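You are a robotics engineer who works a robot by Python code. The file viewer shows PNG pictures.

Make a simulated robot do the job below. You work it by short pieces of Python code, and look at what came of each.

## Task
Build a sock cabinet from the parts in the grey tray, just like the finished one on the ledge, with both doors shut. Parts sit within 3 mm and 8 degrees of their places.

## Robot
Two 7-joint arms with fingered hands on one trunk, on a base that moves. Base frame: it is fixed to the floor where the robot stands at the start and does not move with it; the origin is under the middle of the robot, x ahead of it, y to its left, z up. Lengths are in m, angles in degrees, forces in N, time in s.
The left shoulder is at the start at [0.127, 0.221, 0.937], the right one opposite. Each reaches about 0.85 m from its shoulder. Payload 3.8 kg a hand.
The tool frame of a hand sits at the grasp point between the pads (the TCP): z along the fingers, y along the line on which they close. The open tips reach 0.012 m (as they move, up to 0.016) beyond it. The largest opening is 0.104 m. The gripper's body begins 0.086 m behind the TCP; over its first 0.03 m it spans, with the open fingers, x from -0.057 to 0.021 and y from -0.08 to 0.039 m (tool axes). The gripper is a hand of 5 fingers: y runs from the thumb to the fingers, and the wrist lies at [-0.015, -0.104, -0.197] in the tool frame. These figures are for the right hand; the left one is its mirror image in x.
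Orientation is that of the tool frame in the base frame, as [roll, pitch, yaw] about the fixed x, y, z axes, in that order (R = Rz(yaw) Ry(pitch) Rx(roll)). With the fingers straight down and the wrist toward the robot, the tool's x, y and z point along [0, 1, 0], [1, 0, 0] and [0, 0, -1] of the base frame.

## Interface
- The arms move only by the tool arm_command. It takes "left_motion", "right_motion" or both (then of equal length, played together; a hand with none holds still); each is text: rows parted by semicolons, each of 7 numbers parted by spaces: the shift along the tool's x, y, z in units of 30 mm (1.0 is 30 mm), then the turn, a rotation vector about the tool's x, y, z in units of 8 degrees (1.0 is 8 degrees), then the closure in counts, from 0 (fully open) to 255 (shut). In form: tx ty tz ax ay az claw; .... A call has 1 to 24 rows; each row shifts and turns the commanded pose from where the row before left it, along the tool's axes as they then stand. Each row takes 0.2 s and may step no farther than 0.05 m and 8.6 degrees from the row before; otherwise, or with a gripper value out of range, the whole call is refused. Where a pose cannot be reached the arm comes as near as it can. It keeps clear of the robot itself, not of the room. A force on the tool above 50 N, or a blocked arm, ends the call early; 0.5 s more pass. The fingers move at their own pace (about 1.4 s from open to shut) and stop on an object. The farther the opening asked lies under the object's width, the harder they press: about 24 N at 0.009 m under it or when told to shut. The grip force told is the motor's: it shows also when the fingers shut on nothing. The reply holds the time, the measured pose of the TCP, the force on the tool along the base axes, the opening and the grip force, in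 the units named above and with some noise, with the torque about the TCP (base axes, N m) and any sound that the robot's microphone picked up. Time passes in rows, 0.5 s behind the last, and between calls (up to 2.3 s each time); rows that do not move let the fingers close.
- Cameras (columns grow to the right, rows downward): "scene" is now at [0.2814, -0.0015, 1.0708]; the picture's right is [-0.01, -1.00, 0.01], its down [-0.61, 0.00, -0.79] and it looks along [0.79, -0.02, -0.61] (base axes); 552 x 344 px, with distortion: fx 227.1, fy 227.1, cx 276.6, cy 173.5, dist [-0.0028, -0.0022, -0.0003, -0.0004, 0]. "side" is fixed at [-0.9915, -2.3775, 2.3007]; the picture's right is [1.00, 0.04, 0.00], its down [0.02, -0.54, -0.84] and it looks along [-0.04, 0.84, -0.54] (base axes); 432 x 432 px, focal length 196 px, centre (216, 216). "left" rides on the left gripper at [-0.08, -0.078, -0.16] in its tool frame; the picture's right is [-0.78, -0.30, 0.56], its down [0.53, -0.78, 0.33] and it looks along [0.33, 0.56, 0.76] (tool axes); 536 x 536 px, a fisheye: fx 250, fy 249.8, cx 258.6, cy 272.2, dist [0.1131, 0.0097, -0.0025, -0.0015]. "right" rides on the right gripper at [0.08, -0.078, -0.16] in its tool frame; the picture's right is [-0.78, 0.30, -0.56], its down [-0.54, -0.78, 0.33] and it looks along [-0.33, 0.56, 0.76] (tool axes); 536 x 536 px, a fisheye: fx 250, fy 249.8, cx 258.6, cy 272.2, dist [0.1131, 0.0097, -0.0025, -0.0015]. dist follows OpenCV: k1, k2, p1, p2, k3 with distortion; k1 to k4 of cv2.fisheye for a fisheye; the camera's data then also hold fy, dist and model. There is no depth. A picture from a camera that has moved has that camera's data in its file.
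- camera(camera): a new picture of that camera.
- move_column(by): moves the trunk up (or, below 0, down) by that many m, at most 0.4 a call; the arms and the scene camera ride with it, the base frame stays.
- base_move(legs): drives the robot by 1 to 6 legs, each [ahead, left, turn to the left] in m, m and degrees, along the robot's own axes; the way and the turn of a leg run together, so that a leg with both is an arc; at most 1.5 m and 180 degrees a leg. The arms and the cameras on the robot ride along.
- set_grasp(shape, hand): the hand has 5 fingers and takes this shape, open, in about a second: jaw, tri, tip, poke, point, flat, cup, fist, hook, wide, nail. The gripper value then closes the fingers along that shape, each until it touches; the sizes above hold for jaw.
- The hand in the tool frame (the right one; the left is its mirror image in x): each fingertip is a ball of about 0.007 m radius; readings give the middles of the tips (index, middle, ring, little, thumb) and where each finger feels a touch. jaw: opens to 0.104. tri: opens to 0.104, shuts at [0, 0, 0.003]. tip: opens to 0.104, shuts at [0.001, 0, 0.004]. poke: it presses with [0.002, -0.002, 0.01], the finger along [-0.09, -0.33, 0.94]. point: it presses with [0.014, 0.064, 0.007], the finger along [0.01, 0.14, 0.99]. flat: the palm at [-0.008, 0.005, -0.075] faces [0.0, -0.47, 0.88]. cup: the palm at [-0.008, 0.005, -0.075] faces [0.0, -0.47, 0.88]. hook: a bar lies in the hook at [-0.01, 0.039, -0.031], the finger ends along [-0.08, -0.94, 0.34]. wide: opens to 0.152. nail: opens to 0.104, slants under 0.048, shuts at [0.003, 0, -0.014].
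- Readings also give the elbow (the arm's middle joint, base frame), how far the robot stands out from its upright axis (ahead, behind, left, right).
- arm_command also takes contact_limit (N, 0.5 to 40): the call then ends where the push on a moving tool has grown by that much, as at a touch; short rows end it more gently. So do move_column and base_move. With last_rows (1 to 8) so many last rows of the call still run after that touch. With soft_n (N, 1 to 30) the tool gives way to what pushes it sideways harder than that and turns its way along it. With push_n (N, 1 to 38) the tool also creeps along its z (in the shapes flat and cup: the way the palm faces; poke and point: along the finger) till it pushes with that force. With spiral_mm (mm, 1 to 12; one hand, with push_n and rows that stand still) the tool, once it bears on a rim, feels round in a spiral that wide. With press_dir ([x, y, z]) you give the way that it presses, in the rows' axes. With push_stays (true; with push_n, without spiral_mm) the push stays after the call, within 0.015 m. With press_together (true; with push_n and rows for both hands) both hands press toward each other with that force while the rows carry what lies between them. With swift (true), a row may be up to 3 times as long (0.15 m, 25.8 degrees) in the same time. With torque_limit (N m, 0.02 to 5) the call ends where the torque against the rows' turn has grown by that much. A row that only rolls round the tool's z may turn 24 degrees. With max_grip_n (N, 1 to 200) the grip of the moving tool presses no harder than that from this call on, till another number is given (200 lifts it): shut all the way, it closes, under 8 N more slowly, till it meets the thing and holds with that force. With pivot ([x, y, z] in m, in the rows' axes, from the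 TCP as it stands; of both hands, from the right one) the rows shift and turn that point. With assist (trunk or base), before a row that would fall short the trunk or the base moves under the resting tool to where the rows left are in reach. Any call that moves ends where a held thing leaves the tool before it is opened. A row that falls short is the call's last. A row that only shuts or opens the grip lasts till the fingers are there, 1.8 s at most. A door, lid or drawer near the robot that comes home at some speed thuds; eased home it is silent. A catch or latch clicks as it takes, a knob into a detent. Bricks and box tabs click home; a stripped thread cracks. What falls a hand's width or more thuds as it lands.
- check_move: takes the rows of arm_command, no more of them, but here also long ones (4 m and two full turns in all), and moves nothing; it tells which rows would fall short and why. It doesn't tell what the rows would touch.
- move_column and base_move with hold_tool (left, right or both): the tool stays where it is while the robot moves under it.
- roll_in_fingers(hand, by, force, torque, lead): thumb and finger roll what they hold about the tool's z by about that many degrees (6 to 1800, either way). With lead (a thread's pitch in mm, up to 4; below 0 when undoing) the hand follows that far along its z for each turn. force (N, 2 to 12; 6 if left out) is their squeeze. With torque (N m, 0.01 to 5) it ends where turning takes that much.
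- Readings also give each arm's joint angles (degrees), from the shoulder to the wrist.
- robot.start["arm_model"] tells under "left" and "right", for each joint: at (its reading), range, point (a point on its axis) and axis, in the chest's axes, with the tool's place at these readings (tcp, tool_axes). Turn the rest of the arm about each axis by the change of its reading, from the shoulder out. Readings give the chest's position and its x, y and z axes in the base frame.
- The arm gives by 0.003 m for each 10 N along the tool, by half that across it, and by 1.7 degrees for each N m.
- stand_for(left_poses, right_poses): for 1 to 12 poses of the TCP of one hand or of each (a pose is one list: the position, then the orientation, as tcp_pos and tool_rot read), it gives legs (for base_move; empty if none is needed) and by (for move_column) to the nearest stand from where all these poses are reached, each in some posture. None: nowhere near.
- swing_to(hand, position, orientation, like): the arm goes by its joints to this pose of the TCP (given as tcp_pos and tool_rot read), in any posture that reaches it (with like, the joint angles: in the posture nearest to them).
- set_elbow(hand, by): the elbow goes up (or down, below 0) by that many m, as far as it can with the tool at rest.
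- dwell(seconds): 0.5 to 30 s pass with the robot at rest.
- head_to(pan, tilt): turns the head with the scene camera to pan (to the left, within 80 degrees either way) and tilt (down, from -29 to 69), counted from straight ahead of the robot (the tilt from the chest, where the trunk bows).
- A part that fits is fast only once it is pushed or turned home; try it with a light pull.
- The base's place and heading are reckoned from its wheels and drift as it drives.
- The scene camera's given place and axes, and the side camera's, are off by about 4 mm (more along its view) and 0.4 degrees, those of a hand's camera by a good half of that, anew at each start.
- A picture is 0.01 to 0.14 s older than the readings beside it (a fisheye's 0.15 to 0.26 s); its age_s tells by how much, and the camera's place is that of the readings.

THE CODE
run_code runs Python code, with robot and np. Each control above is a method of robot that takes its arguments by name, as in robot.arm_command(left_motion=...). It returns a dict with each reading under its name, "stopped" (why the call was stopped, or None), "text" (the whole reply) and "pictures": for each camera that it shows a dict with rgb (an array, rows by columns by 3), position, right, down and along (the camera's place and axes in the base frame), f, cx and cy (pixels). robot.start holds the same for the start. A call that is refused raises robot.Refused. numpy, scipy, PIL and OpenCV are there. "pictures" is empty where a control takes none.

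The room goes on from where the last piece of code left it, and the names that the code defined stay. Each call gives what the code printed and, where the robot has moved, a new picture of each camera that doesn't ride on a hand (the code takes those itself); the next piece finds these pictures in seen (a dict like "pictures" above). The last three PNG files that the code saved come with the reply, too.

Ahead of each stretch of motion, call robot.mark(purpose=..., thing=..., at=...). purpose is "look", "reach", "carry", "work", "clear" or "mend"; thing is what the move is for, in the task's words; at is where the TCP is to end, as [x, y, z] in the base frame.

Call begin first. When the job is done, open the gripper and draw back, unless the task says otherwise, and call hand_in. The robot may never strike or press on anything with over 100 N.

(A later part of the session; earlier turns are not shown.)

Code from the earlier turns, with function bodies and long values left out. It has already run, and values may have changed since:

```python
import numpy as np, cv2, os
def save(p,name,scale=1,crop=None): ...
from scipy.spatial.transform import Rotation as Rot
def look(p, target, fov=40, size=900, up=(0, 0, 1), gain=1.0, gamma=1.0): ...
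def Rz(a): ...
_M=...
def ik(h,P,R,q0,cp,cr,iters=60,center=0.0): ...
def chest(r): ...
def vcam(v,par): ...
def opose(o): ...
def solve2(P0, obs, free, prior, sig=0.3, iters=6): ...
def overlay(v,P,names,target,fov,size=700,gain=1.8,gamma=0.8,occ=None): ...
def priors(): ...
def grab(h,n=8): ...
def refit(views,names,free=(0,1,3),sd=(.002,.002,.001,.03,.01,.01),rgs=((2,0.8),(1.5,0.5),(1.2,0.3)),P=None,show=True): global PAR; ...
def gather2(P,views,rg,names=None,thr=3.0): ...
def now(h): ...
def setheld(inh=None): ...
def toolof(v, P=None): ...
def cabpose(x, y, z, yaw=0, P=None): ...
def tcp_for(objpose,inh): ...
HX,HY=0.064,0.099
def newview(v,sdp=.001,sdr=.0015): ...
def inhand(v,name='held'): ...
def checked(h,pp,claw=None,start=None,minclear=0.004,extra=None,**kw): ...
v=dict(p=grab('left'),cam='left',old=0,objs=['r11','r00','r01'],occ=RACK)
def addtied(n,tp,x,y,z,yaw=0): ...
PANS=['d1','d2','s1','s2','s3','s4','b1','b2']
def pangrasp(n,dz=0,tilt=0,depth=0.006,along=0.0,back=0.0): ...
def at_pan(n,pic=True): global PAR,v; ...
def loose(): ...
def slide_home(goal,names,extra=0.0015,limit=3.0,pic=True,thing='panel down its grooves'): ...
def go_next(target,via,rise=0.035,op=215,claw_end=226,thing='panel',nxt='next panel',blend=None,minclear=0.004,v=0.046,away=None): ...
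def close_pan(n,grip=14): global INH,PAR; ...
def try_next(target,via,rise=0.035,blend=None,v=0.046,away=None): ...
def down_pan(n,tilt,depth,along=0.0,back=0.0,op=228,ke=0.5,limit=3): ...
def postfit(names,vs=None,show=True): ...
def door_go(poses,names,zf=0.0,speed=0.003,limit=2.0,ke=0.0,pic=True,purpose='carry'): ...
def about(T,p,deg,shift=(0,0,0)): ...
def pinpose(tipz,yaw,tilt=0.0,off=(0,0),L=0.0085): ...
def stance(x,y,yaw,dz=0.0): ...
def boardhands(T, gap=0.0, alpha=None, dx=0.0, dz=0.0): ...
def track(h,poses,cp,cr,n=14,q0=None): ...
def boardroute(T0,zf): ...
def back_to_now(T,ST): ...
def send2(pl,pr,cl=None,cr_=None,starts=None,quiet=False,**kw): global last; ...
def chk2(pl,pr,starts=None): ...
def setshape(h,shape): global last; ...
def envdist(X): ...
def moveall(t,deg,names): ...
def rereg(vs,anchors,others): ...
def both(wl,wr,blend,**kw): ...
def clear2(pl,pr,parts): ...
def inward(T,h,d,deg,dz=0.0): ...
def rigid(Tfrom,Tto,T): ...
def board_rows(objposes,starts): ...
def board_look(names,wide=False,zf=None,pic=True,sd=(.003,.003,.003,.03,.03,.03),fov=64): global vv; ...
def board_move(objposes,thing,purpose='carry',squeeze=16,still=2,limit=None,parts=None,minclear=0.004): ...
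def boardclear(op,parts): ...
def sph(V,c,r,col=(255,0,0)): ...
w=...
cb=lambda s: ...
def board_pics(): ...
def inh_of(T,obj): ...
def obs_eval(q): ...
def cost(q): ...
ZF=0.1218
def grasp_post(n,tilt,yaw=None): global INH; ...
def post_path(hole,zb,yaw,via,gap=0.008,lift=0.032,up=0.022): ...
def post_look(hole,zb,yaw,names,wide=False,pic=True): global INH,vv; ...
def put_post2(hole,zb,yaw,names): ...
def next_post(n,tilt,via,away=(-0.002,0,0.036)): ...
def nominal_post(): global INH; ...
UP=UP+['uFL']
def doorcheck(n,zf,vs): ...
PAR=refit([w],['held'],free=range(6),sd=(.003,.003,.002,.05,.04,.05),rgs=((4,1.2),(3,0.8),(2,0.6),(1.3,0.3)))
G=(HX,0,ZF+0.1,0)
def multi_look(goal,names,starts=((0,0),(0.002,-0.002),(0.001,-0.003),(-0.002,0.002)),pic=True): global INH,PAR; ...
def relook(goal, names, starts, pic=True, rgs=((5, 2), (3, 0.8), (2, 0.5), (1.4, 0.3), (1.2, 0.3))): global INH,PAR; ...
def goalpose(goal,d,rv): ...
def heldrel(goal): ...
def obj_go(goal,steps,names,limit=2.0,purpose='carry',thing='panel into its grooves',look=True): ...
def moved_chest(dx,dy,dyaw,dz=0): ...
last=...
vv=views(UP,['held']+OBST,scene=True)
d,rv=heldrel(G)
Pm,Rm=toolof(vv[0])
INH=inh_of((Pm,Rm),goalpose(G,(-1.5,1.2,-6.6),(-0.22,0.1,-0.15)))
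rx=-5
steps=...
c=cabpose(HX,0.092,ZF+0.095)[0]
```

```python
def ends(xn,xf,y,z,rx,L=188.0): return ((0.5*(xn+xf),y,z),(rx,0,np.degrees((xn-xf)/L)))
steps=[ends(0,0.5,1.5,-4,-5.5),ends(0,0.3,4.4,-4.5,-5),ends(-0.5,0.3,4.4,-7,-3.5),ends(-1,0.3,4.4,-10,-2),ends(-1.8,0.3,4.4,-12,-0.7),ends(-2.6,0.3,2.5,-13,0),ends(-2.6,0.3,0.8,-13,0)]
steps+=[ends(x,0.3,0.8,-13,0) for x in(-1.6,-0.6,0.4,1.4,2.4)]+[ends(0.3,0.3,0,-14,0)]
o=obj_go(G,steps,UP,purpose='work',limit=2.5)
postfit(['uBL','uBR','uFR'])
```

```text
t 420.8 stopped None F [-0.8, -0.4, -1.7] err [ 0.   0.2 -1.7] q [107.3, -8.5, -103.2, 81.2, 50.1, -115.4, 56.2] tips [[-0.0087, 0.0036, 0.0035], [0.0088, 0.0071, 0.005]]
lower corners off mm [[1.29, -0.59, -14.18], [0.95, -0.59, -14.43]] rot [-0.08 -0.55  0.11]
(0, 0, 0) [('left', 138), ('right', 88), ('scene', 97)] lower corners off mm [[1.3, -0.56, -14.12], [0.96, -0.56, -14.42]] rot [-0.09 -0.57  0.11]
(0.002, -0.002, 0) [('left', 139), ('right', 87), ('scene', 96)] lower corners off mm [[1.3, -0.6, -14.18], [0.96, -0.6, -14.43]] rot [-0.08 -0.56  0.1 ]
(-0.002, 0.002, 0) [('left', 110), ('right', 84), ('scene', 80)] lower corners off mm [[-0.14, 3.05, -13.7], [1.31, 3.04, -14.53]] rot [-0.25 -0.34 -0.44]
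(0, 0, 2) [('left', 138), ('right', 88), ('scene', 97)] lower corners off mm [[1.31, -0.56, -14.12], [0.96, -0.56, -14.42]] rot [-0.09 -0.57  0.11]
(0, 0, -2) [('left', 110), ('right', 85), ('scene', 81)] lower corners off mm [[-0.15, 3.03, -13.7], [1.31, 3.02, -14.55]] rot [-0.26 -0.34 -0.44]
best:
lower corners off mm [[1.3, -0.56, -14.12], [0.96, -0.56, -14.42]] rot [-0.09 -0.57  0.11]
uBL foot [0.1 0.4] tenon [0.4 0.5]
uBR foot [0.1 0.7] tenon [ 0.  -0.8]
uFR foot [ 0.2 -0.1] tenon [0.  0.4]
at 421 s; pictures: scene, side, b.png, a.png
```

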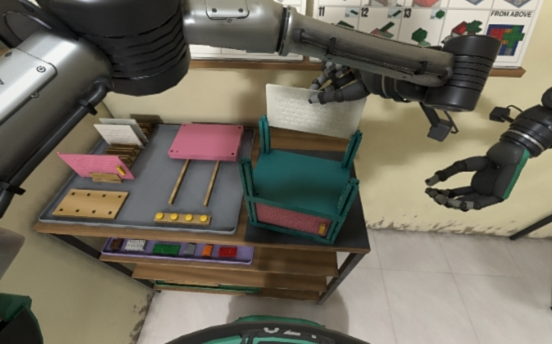

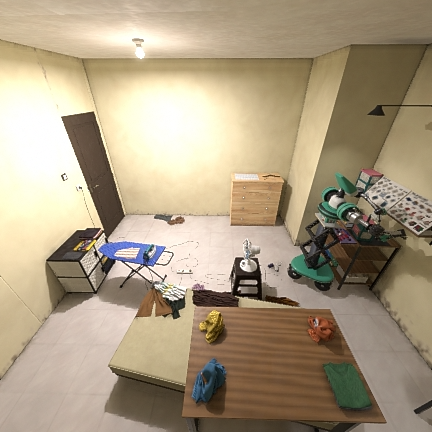

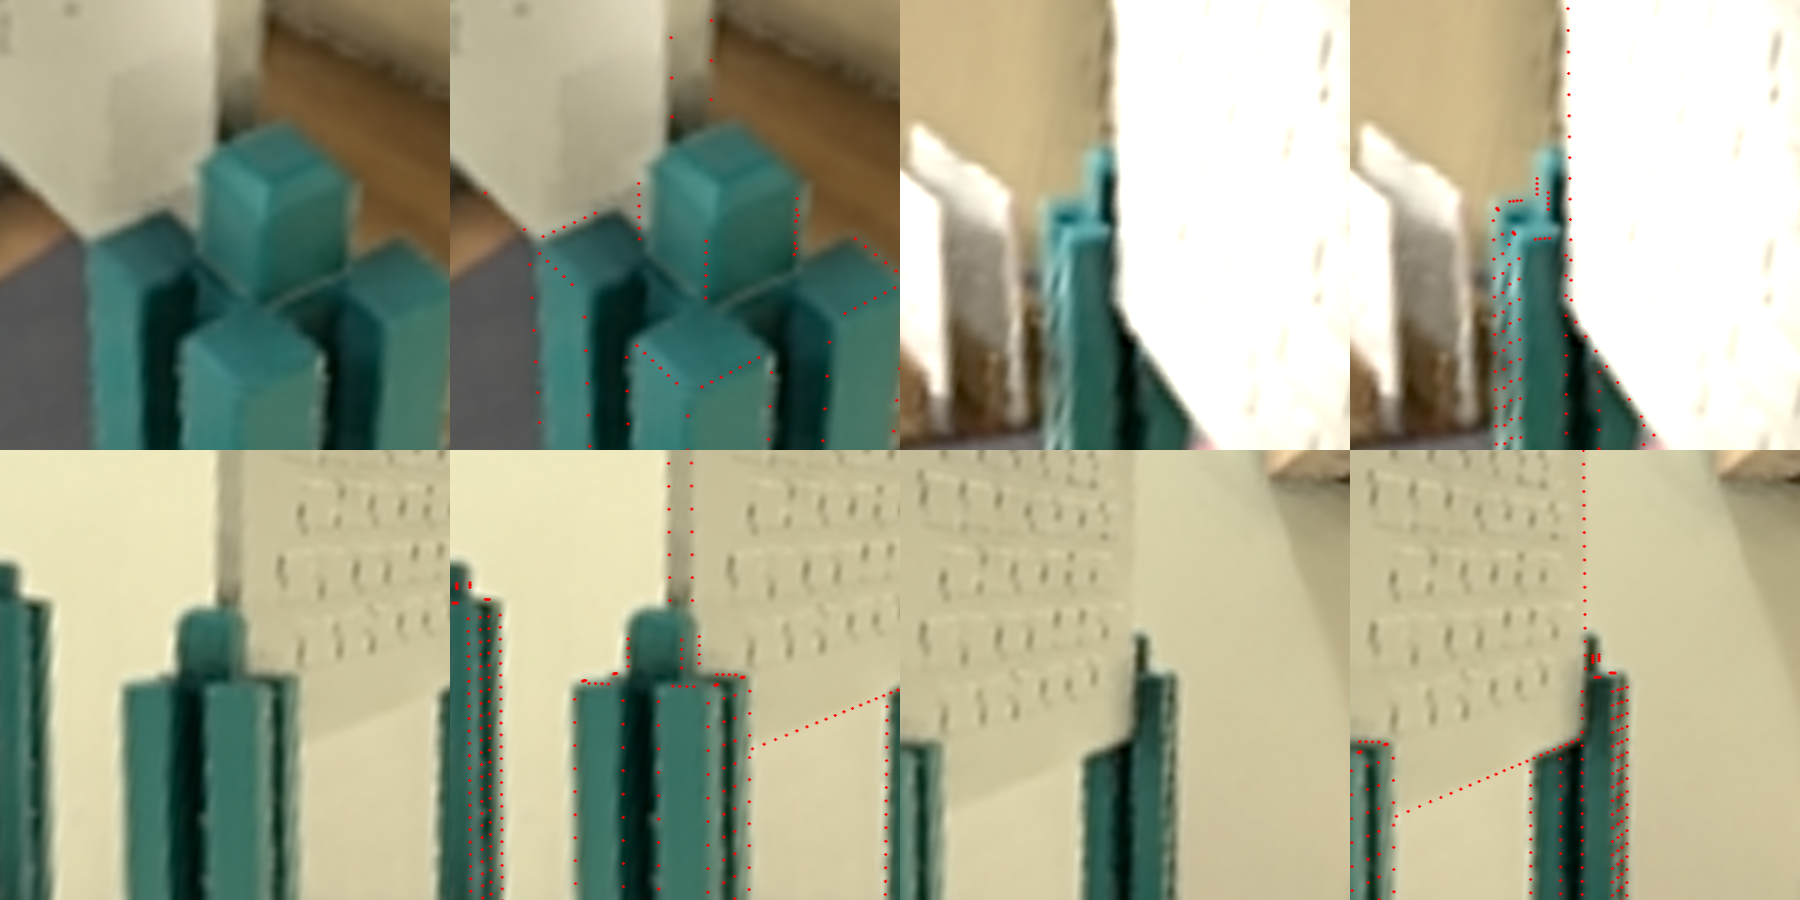

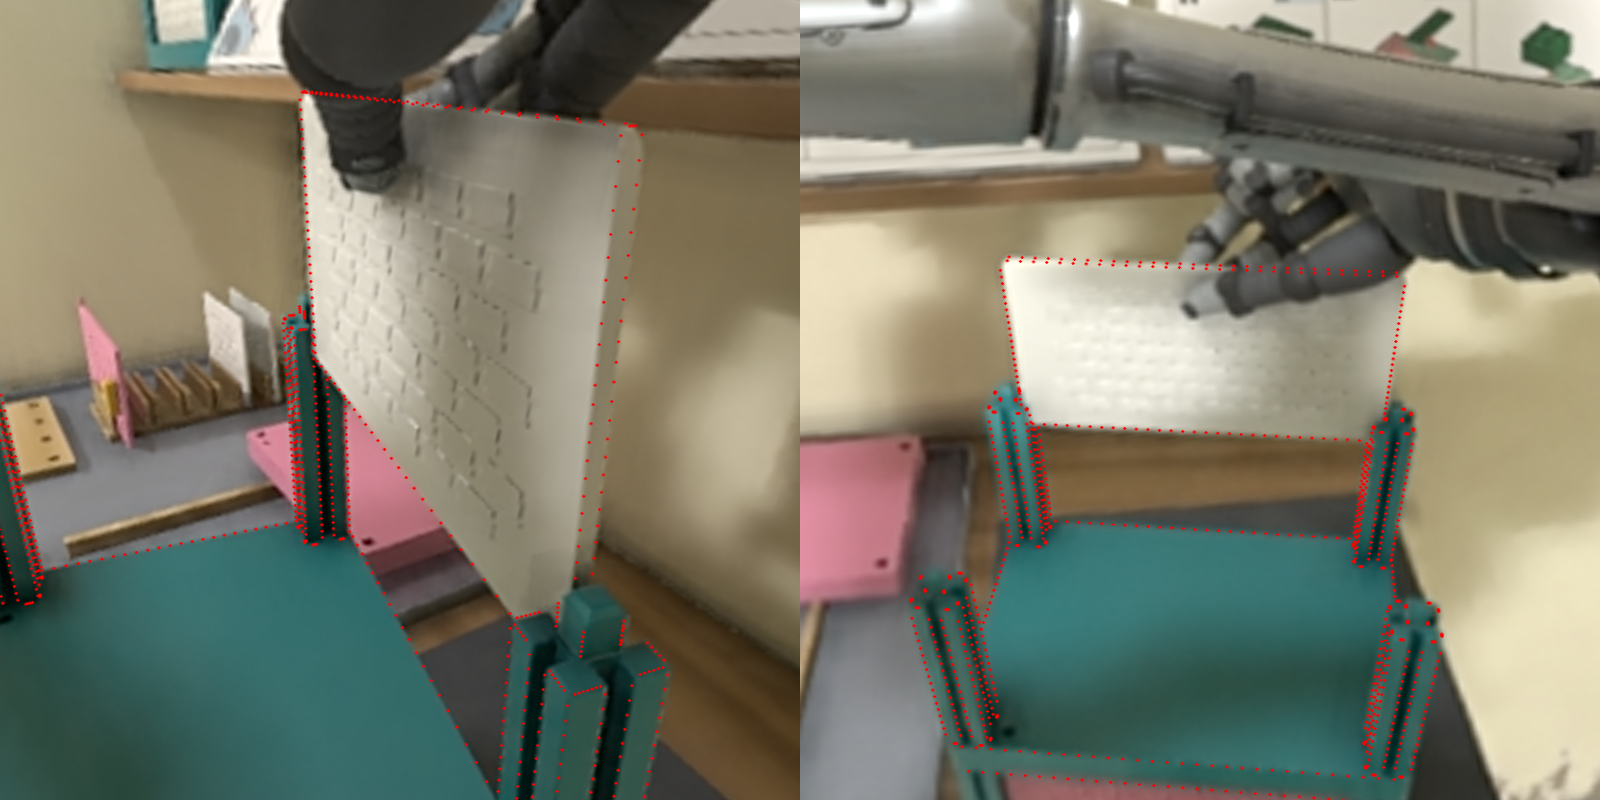

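```python
o=slide_home(G,UP,extra=0)
postfit(['uBL','uBR','uFR','uFL'])
```

```text
clear mm: uBR 14 (row 19, s5), other 36 (row 19, s11), ledge 49 (row 7, s8)
t=425.4 stopped=None
L pos [0.7588, -0.4175, 1.039] rot [170.1, -54.5, 91.8] F [0.5, 0.4, 0.2] T [-0.01, 0.04, 0.0] w 0.0 gf 13.9 q [95.4, -9.5, -105.8, 78.9, 40.9, -114.9, 59.0] elbow [0.5803, -0.2414, 1.2373]
left_mean force: [-0.51, 0.72, 0.35]
left_touch: [[-0.0096, -0.0003, 0.0041], [0.0095, 0.0029, 0.004], -, -, [-0.0008, -0.0031, 0.0033]]
right_mean force: [0.28, -0.03, -0.04]
left joints allow a turn about the tool's z of: [120.0, -20.0]
stops so far: 2
  err mm [0.2 1.1 0.5] deg [ 0.19  0.12 -0.1 ]
lower corners off mm [[-0.14, 0.54, 0.34], [0.8, 0.54, 0.03]] rot [-0.1  -1.02 -0.28]
uBL foot [0.  0.1] tenon [1.7 0.4]
uBR foot [-0.  -0.1] tenon [ 0.1 -0.1]
uFR foot [-0.1  0. ] tenon [-0.1  0.2]
uFL foot [-0.3  0.2] tenon [0.1 0.2]
at 425 s; pictures: scene, side, a.png
```

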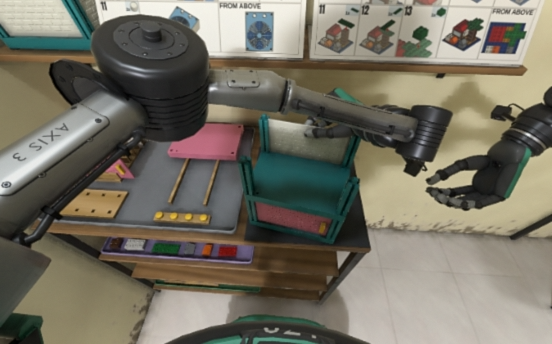

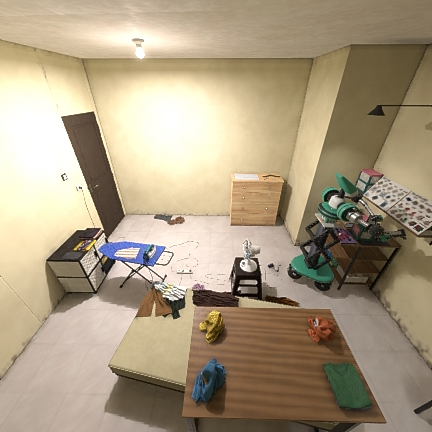

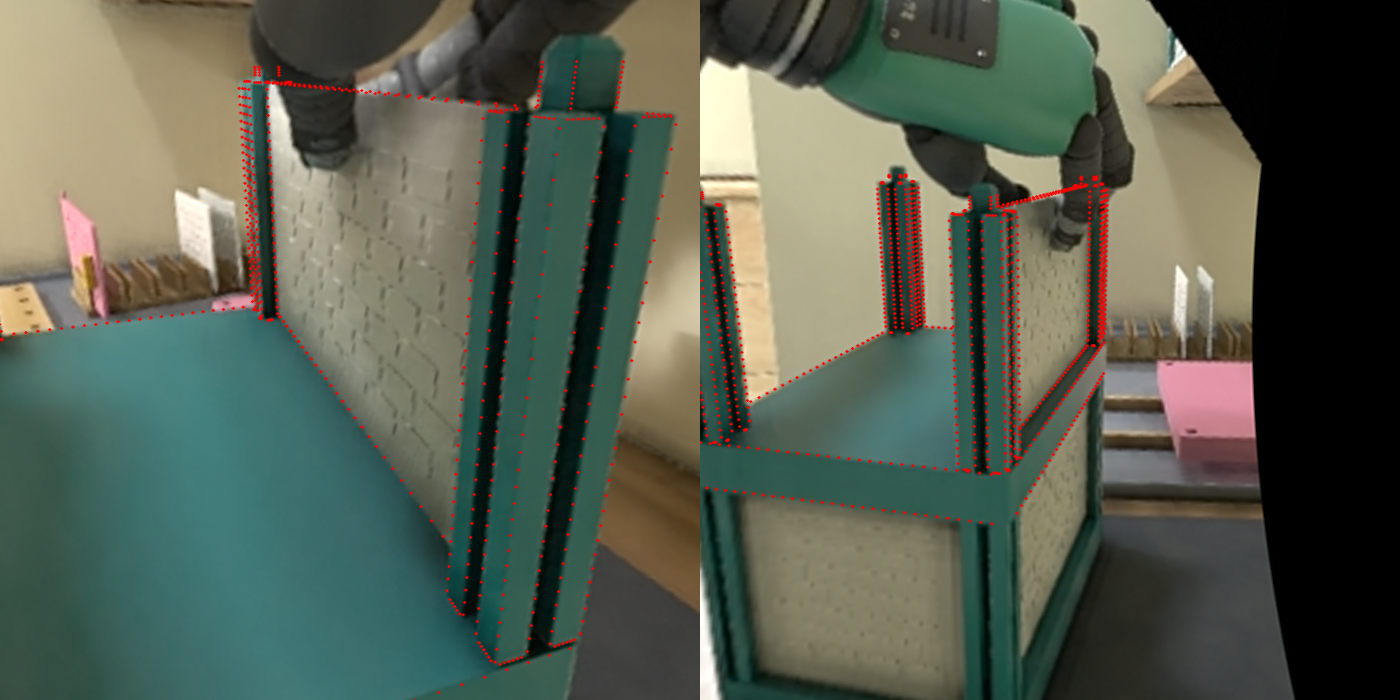

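```python
addtied('b1','back',HX,0,ZF+0.0005,0); UP.append('b1')
cp,cr=chest(last)
def best_ik(h,P,R,n=30,seed=0,cp=None,cr=None):
    if cp is None: cp,cr=chest(last)
    rng=np.random.default_rng(seed); lim=_M[h][5]; out=[]
    for k in range(n):
        q,e,m,pts=ik(h,P,R,rng.uniform(lim[:,0],lim[:,1])*0.7+0.3*lim.mean(1),cp,cr,iters=80,center=0.03)
        if e<5e-4: out.append((m,q.round(0),pts[3].round(2)))
    out.sort(key=lambda t:-t[0]); return out
for n,tilt,Gs in(('s4',54,(0,-HY,ZF+0.1,-90)),('s3',44,(0,HY,ZF+0.1,-90)),('s4',54,(0,HY,ZF+0.1,-90)),('s3',44,(0,-HY,ZF+0.1,-90))):
    inh=inh_of(pangrasp(n,0,tilt,0.012),opose(PAR[n]))
    for z in(18,-100):
        P,R=tcp_for(goalpose(Gs,(0,0,z),(0,0,0)),inh)
        q,e,m,pts=ik('left',P,R,[110,30,-110,120,50,-80,40],cp,cr,iters=150,center=0.03); print(n,tilt,round(Gs[1],3),z,P.round(3),'e %.1f m %.0f'%(e*1000,m),q.round(0),'elbow',pts[3].round(2),'wrist-shoulder %.3f'%np.linalg.norm(pts[5]-pts[1]))
tg=pangrasp('s4',0.034,54,0.012); R0=tg[1]
via=[((0.765,-0.30,1.10),Rz(-22)@R0),((0.775,-0.12,1.09),Rz(-28)@R0),((0.82,-0.01,0.99),Rz(-16)@R0),((0.90,0.06,0.94),Rz(-3)@R0),((0.915,0.12,0.937),R0)]
o,pp=try_next(tg,via,rise=0.045)
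```

```text
s4 54 -0.099 18 [ 0.676 -0.501  1.157] e 0.0 m 16 [ 117.   30. -100.  128.   47.  -43.    8.] elbow [ 0.55 -0.05  1.34] wrist-shoulder 0.325
s4 54 -0.099 -100 [ 0.676 -0.501  1.039] e 0.0 m 16 [ 105.   26. -112.  128.   18.  -44.   23.] elbow [ 0.57 -0.06  1.28] wrist-shoulder 0.329
s3 44 0.099 18 [ 0.711 -0.306  1.158] e 0.0 m 14 [ 122.   68. -106.  130.   99.  -37.  -51.] elbow [0.42 0.09 1.29] wrist-shoulder 0.315
s3 44 0.099 -100 [ 0.711 -0.306  1.04 ] e 0.0 m 12 [ 124.   63. -131.  132.   74.  -17.  -38.] elbow [0.44 0.08 1.3 ] wrist-shoulder 0.309
s4 54 0.099 18 [ 0.71  -0.306  1.157] e 0.0 m 7 [ 127.   71. -114.  137.   83.  -28.  -45.] elbow [0.4  0.1  1.29] wrist-shoulder 0.286
s4 54 0.099 -100 [ 0.71  -0.306  1.039] e 0.0 m 8 [ 119.   67. -131.  136.   34.  -15.  -11.] elbow [0.43 0.09 1.28] wrist-shoulder 0.290
s3 44 -0.099 18 [ 0.676 -0.501  1.158] e 0.0 m 21 [116.  29. -97. 123.  67. -42.  -3.] elbow [ 0.55 -0.05  1.34] wrist-shoulder 0.351
s3 44 -0.099 -100 [ 0.676 -0.501  1.04 ] e 0.0 m 20 [ 106.   27. -109.  124.   38.  -38.   13.] elbow [ 0.57 -0.06  1.29] wrist-shoulder 0.346
19 rows
clear mm: ledge 13 (row 18, s0), uBR 19 (row 0, s5), b1 20 (row 0, s5)
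every row is in reach
arm: max err 0.0005, least margin 0, end q [  91.   46. -122.   55.   32.  -47.   37.] elbow [0.52  0.025 1.21 ]
  links clear mm: ledge 25 (row 18), model 43 (row 18), uFR 79 (row 0)
at 425 s; pictures: scene, side
```

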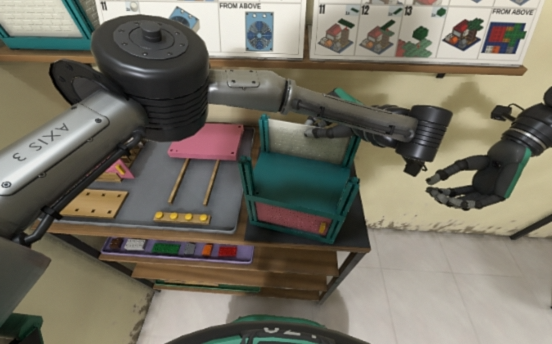

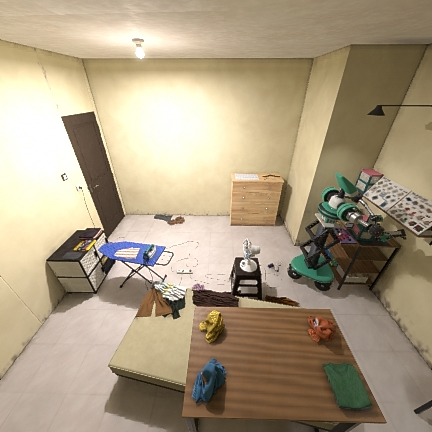

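```python
r=go_next(tg,via,rise=0.045,thing='back panel',nxt='side panel')
if r is not None and not r['stopped']: at_pan('s4')
```

```text
clear mm: ledge 13 (row 18, s0), uBR 19 (row 0, s5), b1 20 (row 0, s5)
21 rows
t=431.8 stopped=None
L pos [0.9198, 0.1767, 0.9383] rot [180.0, -54.1, 91.4] F [0.8, -0.4, 0.0] T [-0.03, 0.0, 0.0] w 0.0127 gf 0.0 q [91.3, 45.2, -122.2, 55.0, 32.8, -47.1, 36.9] elbow [0.5216, 0.0229, 1.2121]
left_mean force: [0.14, -0.29, -0.08]
right_mean force: [0.1, -0.2, 0.02]
left joints allow a turn about the tool's z of: [40.0, -50.0]
stops so far: 2
  err mm [ 2.9 -1.6  1.2] deg [0.1  0.   0.15]
hand really at [0.9163 0.1706 0.9394] reading off by [-3.5 -6.1  1.1] [('s3', 114, 0.19), ('s4', 85, 0.33)]
s4 [0.9178 0.1813 0.8143] [ 1.25  0.   -0.71] moved mm [0.9 0.2 0. ] sd [0.37 0.41 0.  ] [(88, 0.26)]
at 432 s; pictures: scene, side, a.png
```

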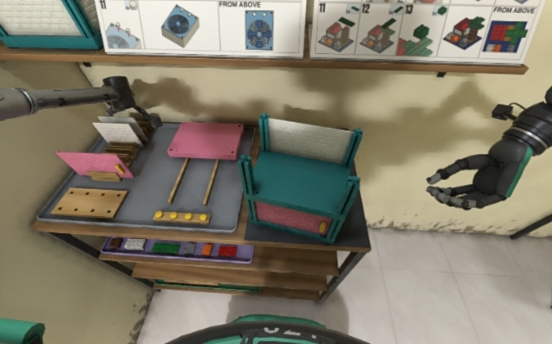

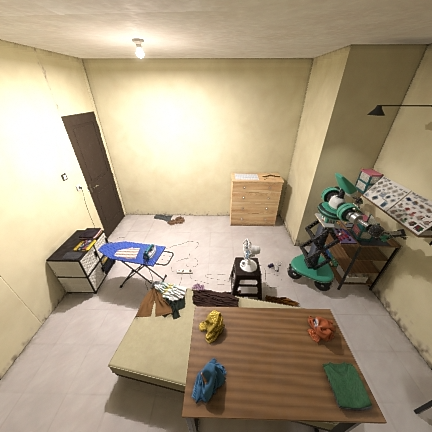

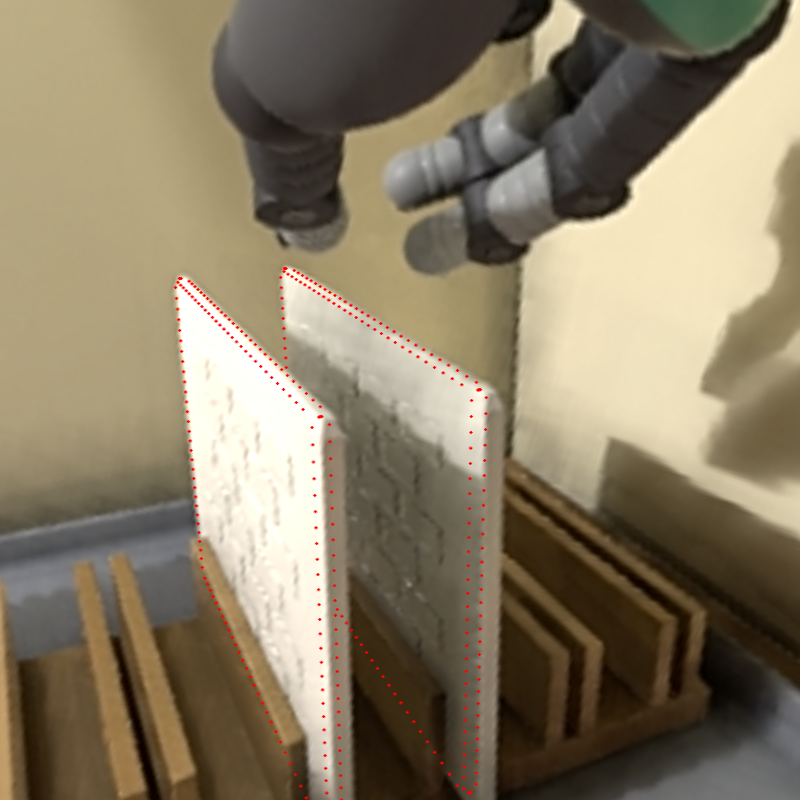

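```python
import copy
def rackfit(v,names,tilt=False):
    global PAR
    newview(v,0.003,0.002); v['objs']=names; pr=priors(); res=[]
    for s in ((0,0,0),(0.002,0,0),(-0.002,0,0),(0,0,0.003),(0,0,-0.003),(-0.002,0,0.002),(0.002,0,-0.002)):
        P=copy.deepcopy(PAR); P['v%d'%v['id']][:3]=s
        for rg,sg in ((3,0.8),(2,0.5),(1.3,0.3)):
            obs=gather2(P,[v],rg); P,SD,rs=solve2(P,obs,{'v%d'%v['id']:None},pr,sg,iters=4)
        obs=gather2(P,[v],0.9); res.append((sum(len(o[2]) for o in obs),P))
    print([r_[0] for r_ in res]); PAR=max(res,key=lambda t:t[0])[1]; Pm,Rm=toolof(v); print('hand really at',Pm,'reading off by',((Pm-v['p']['tool'][0])*1000).round(1))
PAR['s4']=np.array([0.9169,0.1811,0.8143,0.0217,0,0]); print(PAR['s3'])
at_pan('s4')
```

```text
[0.8849 0.1805 0.8143 0.0218 0.     0.    ]
[181, 185, 136, 138, 183, 132, 187]
hand really at [0.9163 0.1705 0.9395] reading off by [-3.5 -6.2  1.2]
s4 [0.9177 0.1812 0.8143] [ 1.24  0.   -0.67] moved mm [0.8 0.1 0. ] sd [0.39 0.41 0.  ] [(87, 0.26)]
at 432 s; pictures: a.png
```

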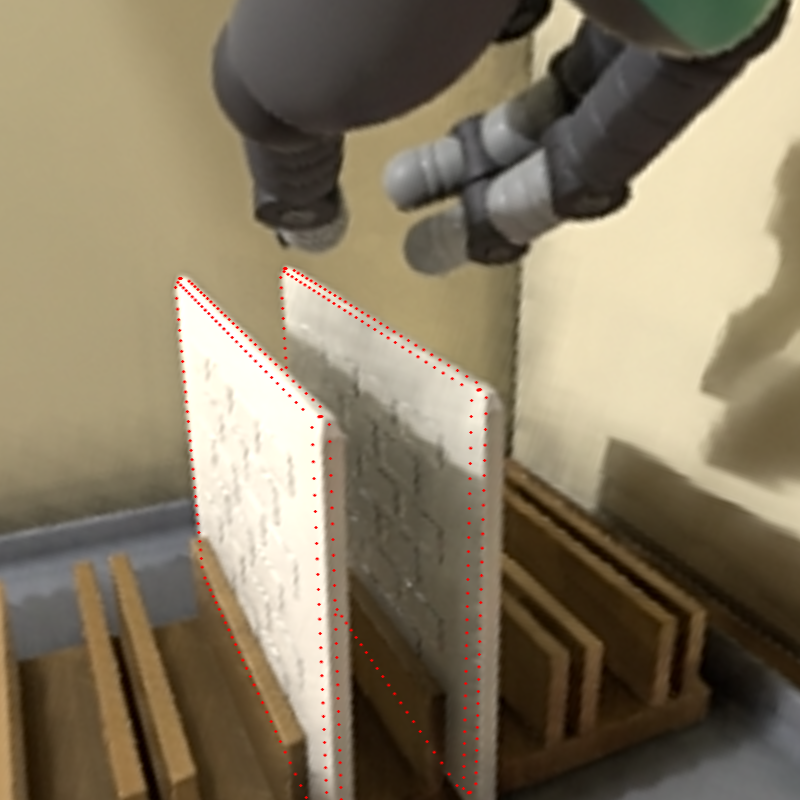

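```python
def rackfit(v,names,tilt=False):
    global PAR
    newview(v,0.004,0.002); v['objs']=names; pr=priors(); res=[]
    for s in [(a,0,b) for a in(-0.003,0,0.003) for b in(-0.005,0,0.005)]:
        P=copy.deepcopy(PAR); P['v%d'%v['id']][:3]=s
        for rg,sg in ((3,0.8),(2,0.5),(1.3,0.3)):
            obs=gather2(P,[v],rg); P,SD,rs=solve2(P,obs,{'v%d'%v['id']:None},pr,sg,iters=4)
        obs=gather2(P,[v],0.9); res.append((sum(len(o[2]) for o in obs),P))
    print([(r_[0],((toolof(v,r_[1])[0]-v['p']['tool'][0])*1000).round(1).tolist()) for r_ in res]); PAR=max(res,key=lambda t:t[0])[1]; Pm,Rm=toolof(v); print('hand really at',Pm,'reading off by',((Pm-v['p']['tool'][0])*1000).round(1))
PAR['s4']=np.array([0.9169,0.1811,0.8143,0.0217,0,0])
at_pan('s4')
```

```text
[(156, [-3.1, -5.3, 4.2]), (139, [-0.1, -0.5, 1.3]), (112, [3.0, 4.4, 3.1]), (181, [-3.6, -6.5, 1.2]), (181, [-3.5, -6.4, 1.3]), (150, [1.8, 5.0, -2.4]), (183, [-3.5, -6.4, 1.2]), (182, [-3.6, -6.5, 1.2]), (151, [1.8, 4.9, -2.4])]
hand really at [0.9163 0.1703 0.9395] reading off by [-3.5 -6.4  1.2]
s4 [0.9177 0.1811 0.8143] [ 1.24  0.   -0.69] moved mm [0.8 0.  0. ] sd [0.38 0.41 0.  ] [(88, 0.25)]
at 432 s; pictures: a.png
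```

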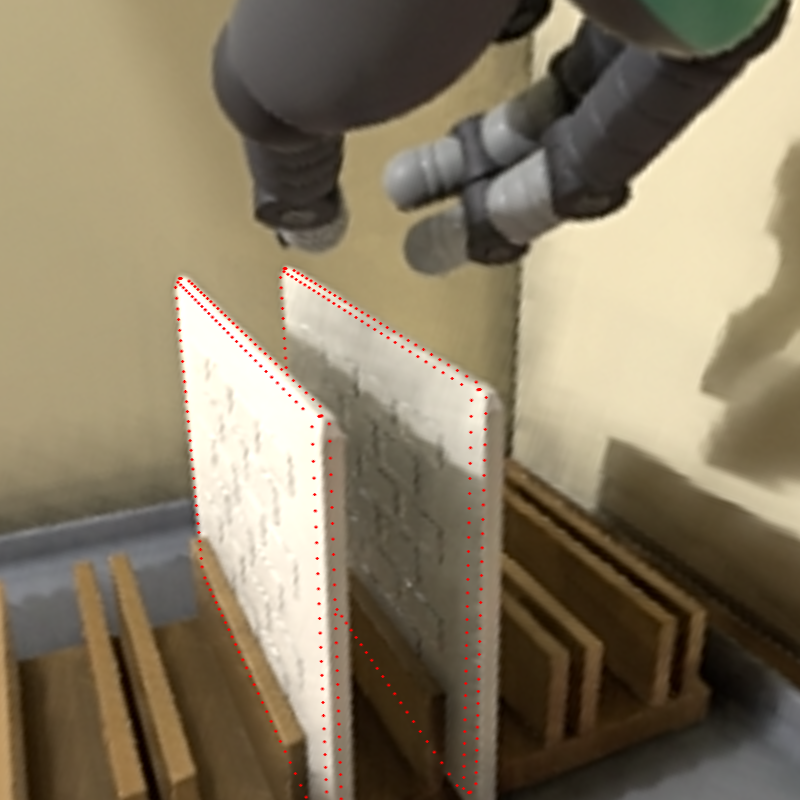

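```python
print(PAR['side'],PAR['back'])
P0=copy.deepcopy(PAR); P0['s4']=np.array([0.9169,0.1811,0.8143,0.0217,0,0]); ims=[]
for s in ((0,0,0.0),(0.0015,0,0.002),(0.003,0,0.005)):
    PAR=copy.deepcopy(P0); PAR['v%d'%v['id']][:]=0; PAR['v%d'%v['id']][:3]=s
    P,R=toolof(v); ims.append(overlay(v,PAR,['s3','s4'],P+[0,-0.015,-0.06],50,650,gain=1.2,gamma=0.9,occ=PANS)); print(s,((P-v['p']['tool'][0])*1000).round(1))
save(np.hstack(ims),'a.png')
```

```text
[0.0032 0.1179 0.0987] [0.0035 0.1879 0.0998]
(0, 0, 0.0) [ 0. -0.  0.]
(0.0015, 0, 0.002) [ 0.6  1.6 -1.8]
(0.003, 0, 0.005) [ 1.8  4.1 -3.7]
at 432 s; pictures: a.png
```

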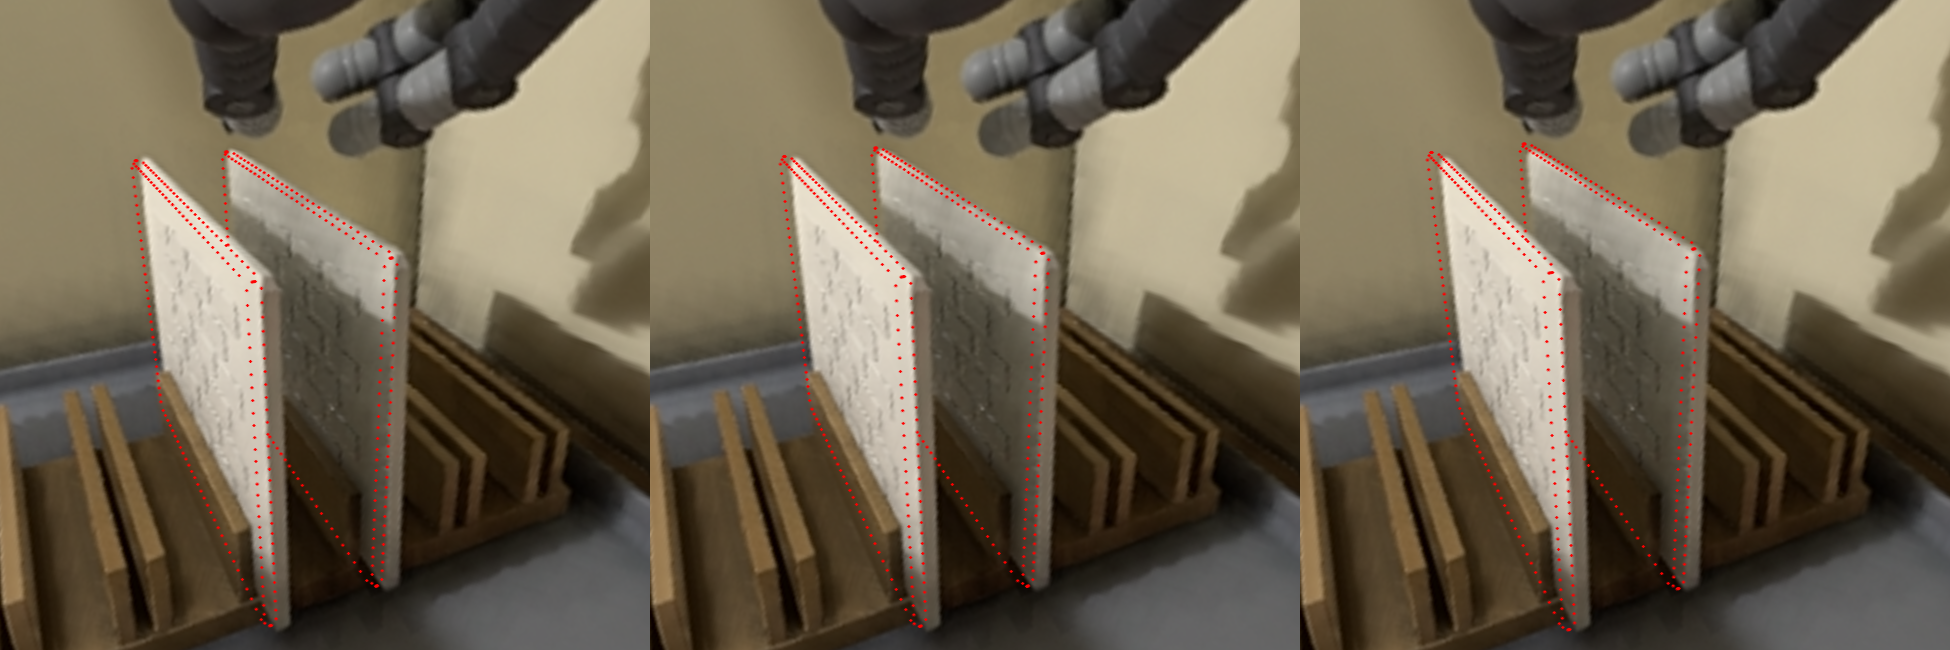

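```python
pr=priors(); res=[]
for s in [(a,0,b) for a in(-0.006,-0.0045,-0.003) for b in(-0.002,0.001,0.004)]:
    P=copy.deepcopy(P0); P['v%d'%v['id']][:]=0; P['v%d'%v['id']][:3]=s
    for rg,sg in ((2,0.6),(1.5,0.4),(1.2,0.3)):
        obs=gather2(P,[v],rg); P,SD,rs=solve2(P,obs,{'v%d'%v['id']:None},pr,sg,iters=4)
    obs=gather2(P,[v],0.9); res.append((sum(len(o[2]) for o in obs),P)); print(s,res[-1][0],((toolof(v,P)[0]-v['p']['tool'][0])*1000).round(1),(P['v%d'%v['id']][3:]*57.3).round(2))
PAR=max(res,key=lambda t:t[0])[1]
P,R=toolof(v); save(overlay(v,PAR,['s3','s4'],P+[0,-0.015,-0.06],50,800,gain=1.2,gamma=0.9,occ=PANS),'a.png')
```

```text
(-0.006, 0, -0.002) 117 [ 0.1 -0.2  7.2] [-0.01 -0.02  0.02]
(-0.006, 0, 0.001) 112 [3.1 4.2 4.5] [ 0.01 -0.01 -0.02]
(-0.006, 0, 0.004) 111 [3.4 4.1 4.9] [ 0.02 -0.01  0.02]
(-0.0045, 0, -0.002) 110 [ 0.1 -0.   5. ] [-0.04  0.02  0.  ]
(-0.0045, 0, 0.001) 117 [3.1 4.4 3.3] [ 0.02 -0.   -0.02]
(-0.0045, 0, 0.004) 124 [3.2 4.3 3.7] [ 0.02 -0.02  0.01]
(-0.003, 0, -0.002) 134 [-0.1 -0.4  1.5] [-0.05  0.02 -0.05]
(-0.003, 0, 0.001) 132 [-0.  -0.2  2.4] [-0.05  0.04 -0.02]
(-0.003, 0, 0.004) 112 [3.1 4.4 3.1] [ 0.01  0.01 -0.04]
at 432 s; pictures: a.png
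```

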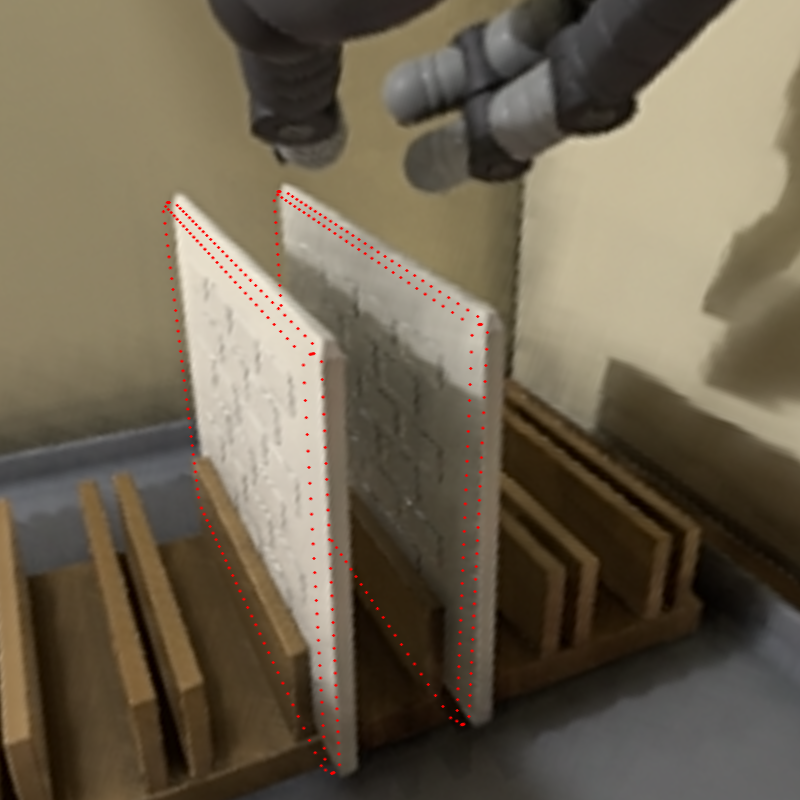

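```python
def rackfit(v,names,tilt=False,starts=[(a,b,0) for a in(-0.004,-0.002,0,0.002) for b in(-0.003,0.002)]):
    global PAR
    newview(v,0.003,0.002); v['objs']=names; pr=priors(); res=[]; M=np.stack([v['p'][k] for k in('right','down','along')],1)
    for s in starts:
        P=copy.deepcopy(PAR); P['v%d'%v['id']][:3]=M.T@np.array(s)
        for rg,sg in ((2.5,0.7),(1.8,0.5),(1.3,0.3)):
            obs=gather2(P,[v],rg); P,SD,rs=solve2(P,obs,{'v%d'%v['id']:None},pr,sg,iters=4)
        obs=gather2(P,[v],0.9); res.append((sum(len(o[2]) for o in obs),P))
    print([(r_[0],((toolof(v,r_[1])[0]-v['p']['tool'][0])*1000).round(1).tolist()) for r_ in res]); PAR=max(res,key=lambda t:t[0])[1]; Pm,Rm=toolof(v); print('hand really at',Pm,'reading off by',((Pm-v['p']['tool'][0])*1000).round(1))
PAR=copy.deepcopy(P0)
rackfit(v,['s3','s4'],starts=[(a,b,0) for a in(-0.006,-0.004,-0.002) for b in(-0.002,0.001,0.004)])
P,R=toolof(v); save(overlay(v,PAR,['s3','s4'],P+[0,-0.015,-0.06],50,800,gain=1.2,gamma=0.9,occ=PANS),'a.png')
```

```text
[(187, [-5.3, -2.0, 0.0]), (133, [-7.2, -0.1, 1.3]), (128, [-6.7, 1.5, 1.0]), (201, [-2.0, 3.0, -1.2]), (217, [-2.2, 3.0, -0.9]), (200, [-1.9, 4.6, -1.2]), (186, [-3.2, -4.7, 1.0]), (208, [-2.3, 2.4, -0.1]), (212, [-2.3, 2.4, -0.2])]
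hand really at [0.9176 0.1797 0.9374] reading off by [-2.2  3.  -0.9]
at 432 s; pictures: a.png
```

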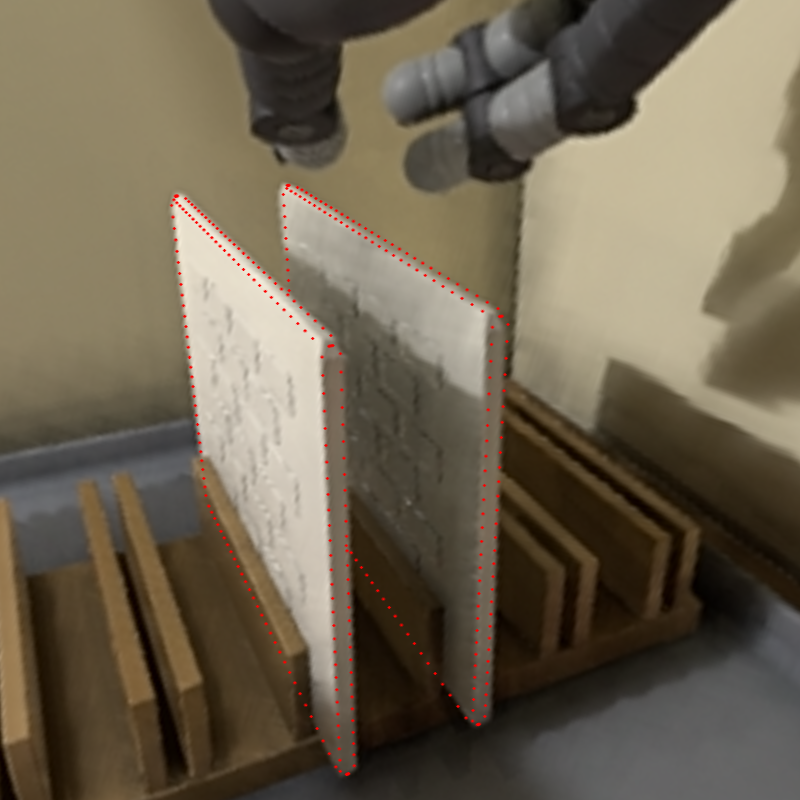

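```python
PAR=refit([v],['s4'],free=(0,1,5),sd=(.001,.002,.001,.02,.01,.02),rgs=((2,0.6),(1.3,0.3)))
def held_only2(occ,pic=True,fov=60):
    global PAR,INH,w
    setheld(); w=dict(p=grab('left'),cam='left',old=0,occ=occ,objs=['held']); old=INH; P0=copy.deepcopy(PAR); res=[]; P,R=toolof(w)
    for a,b in [(a,b) for a in(-3,0,3) for b in(-1.5,0,1.5)]:
        PAR=copy.deepcopy(P0); dR=Rot.from_rotvec(np.radians([a,b,0])).as_matrix(); g=np.array([0,0,0.0035])
        INH=(g+dR@(old[0]-g),dR@old[1]); setheld()
        PAR=refit([w],['held'],free=range(6),sd=(.003,.003,.002,.05,.04,.05),rgs=((4,1.2),(3,0.8),(2,0.6),(1.3,0.3)),show=False)
        res.append((sum(len(o[2]) for o in gather2(PAR,[w],0.9)),copy.deepcopy(PAR)))
    print([r_[0] for r_ in res]); PAR=max(res,key=lambda t:t[0])[1]; INH=inhand(w)
    print('change in hand mm',((INH[0]-old[0])*1000).round(1),'deg',np.degrees(Rot.from_matrix(INH[1]@old[1].T).as_rotvec()).round(1))
    if pic: save(overlay(w,PAR,['held'],PAR['held'][:3]+[0,-0.02,0.05],fov,800,gain=1.2,gamma=0.9,occ=occ),'a.png')
def lift_pan(thing,h=0.036):
    c0=now('left'); pp=[(c0[0]+[0,0,z*h/0.036],c0[1]) for z in (0.004,0.011,0.020,0.029,0.036)]; pp+= [pp[-1]]*2
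    robot.mark(purpose='carry',thing=thing,at=pp[-1][0].tolist()); return checked('left',pp,255,start=c0)
if down_pan('s4',54,0.012,back=0.0005,ke=0):
    close_pan('s4')
    if last['left_touch'][0] and last['left_touch'][1] and last['left_touch'][4]:
        if lift_pan('side panel'): held_only2(PANS+loose())
```

```text
s4 [0.917  0.1809 0.8143] [ 1.24  0.   -0.84] moved mm [ 0.1 -0.2  0. ] sd [0.28 0.29 0.  ] [(119, 0.46)]
clear mm: ledge 17 (row 0, s0), model 35 (row 0, s0), back 79 (row 0, s8)
t=433.7 stopped=None
L pos [0.9152, 0.1777, 0.9033] rot [-179.8, -53.7, 91.1] F [1.8, 0.4, 1.3] T [0.0, 0.07, 0.01] w 0.0108 gf 0.1 q [86.4, 42.9, -121.3, 50.6, 31.2, -44.7, 40.2] elbow [0.5252, 0.0112, 1.1926]
left_touch: [-, -, -, -, [-0.0043, -0.0321, -0.023]]
left joints allow a turn about the tool's z of: [30.0, -40.0]
stops so far: 2
  err mm [-0.   0.8  0.5] deg [-0.24  0.06  0.05]
short of the grip pose by [-3.3  2.7 -0.7]
t=435.0 stopped=None
L pos [0.9156, 0.1773, 0.9036] rot [-179.8, -53.7, 91.1] F [0.9, 0.5, -0.6] T [0.01, -0.04, 0.0] w 0.0022 gf 14.3 q [86.3, 42.9, -121.4, 50.6, 31.0, -44.6, 40.4] elbow [0.5252, 0.0112, 1.1926]
left_mean force: [0.61, -0.36, 0.5]
left_touch: [[-0.0099, 0.0014, 0.0043], [0.0095, 0.0017, 0.0035], -, -, [0.0006, -0.002, 0.0027]]
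right_mean force: [0.04, 0.2, -0.05]
left joints allow a turn about the tool's z of: [30.0, -40.0]
stops so far: 2
  err mm [0.2 0.8 1. ] deg [-0.19  0.11  0.09]
[[-0.0089, 0.0072, 0.0033], [0.0087, 0.0074, 0.0028], [0.0254, -0.007, -0.0591], [0.0363, -0.0082, -0.0649], [0.0003, -0.0064, 0.0025]]
[(106, [-2.4, 2.7, -0.7]), (109, [-3.4, 2.6, -0.3]), (106, [0.4, 1.8, -1.9]), (133, [-0.0, 2.8, -1.8]), (97, [-0.2, -1.7, -1.7]), (137, [0.7, 2.9, -2.1]), (69, [2.2, -2.4, -1.4]), (113, [0.7, 2.5, 0.1])]
hand really at [0.9163 0.1802 0.9015] reading off by [ 0.7  2.9 -2.1]
held [0.9176 0.182  0.8143] [ 2.39  0.   -0.65] moved mm [0.6 1.1 0. ] sd [0.42 0.51 0.  ] [(80, 0.31)]
(array([-0.0692,  0.0016,  0.0531]), array([[ 0.023 ,  0.5917,  0.8058],
       [ 0.9997, -0.0196, -0.0142],
       [ 0.0074,  0.8059, -0.592 ]]))
clear mm: ledge 11 (row 4, s0), model 30 (row 4, s0), back 80 (row 0, s8)
t=436.5 stopped=None
L pos [0.9141, 0.1764, 0.9393] rot [-179.8, -53.7, 91.1] F [0.5, 0.4, -1.0] T [-0.01, 0.01, -0.03] w 0.0019 gf 14.3 q [91.0, 46.8, -120.1, 57.0, 31.8, -48.0, 36.4] elbow [0.5161, 0.0277, 1.2106]
left_mean force: [-0.28, -0.12, -0.16]
left_touch: [[-0.0098, 0.0018, 0.0029], [0.0085, 0.0021, 0.0023], -, -, [0.0001, -0.0021, 0.0029]]
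right_mean force: [-0.17, -0.15, 0.29]
left joints allow a turn about the tool's z of: [50.0, -60.0]
stops so far: 2
  err mm [-1.  -0.1  0.6] deg [-0.22  0.06  0.04]
[81, 89, 93, 82, 99, 95, 106, 105, 100]
change in hand mm [-1.2 -1.8 -1.9] deg [ 1.6 -1.3  0.7]
at 437 s; pictures: scene, side, a.png
```

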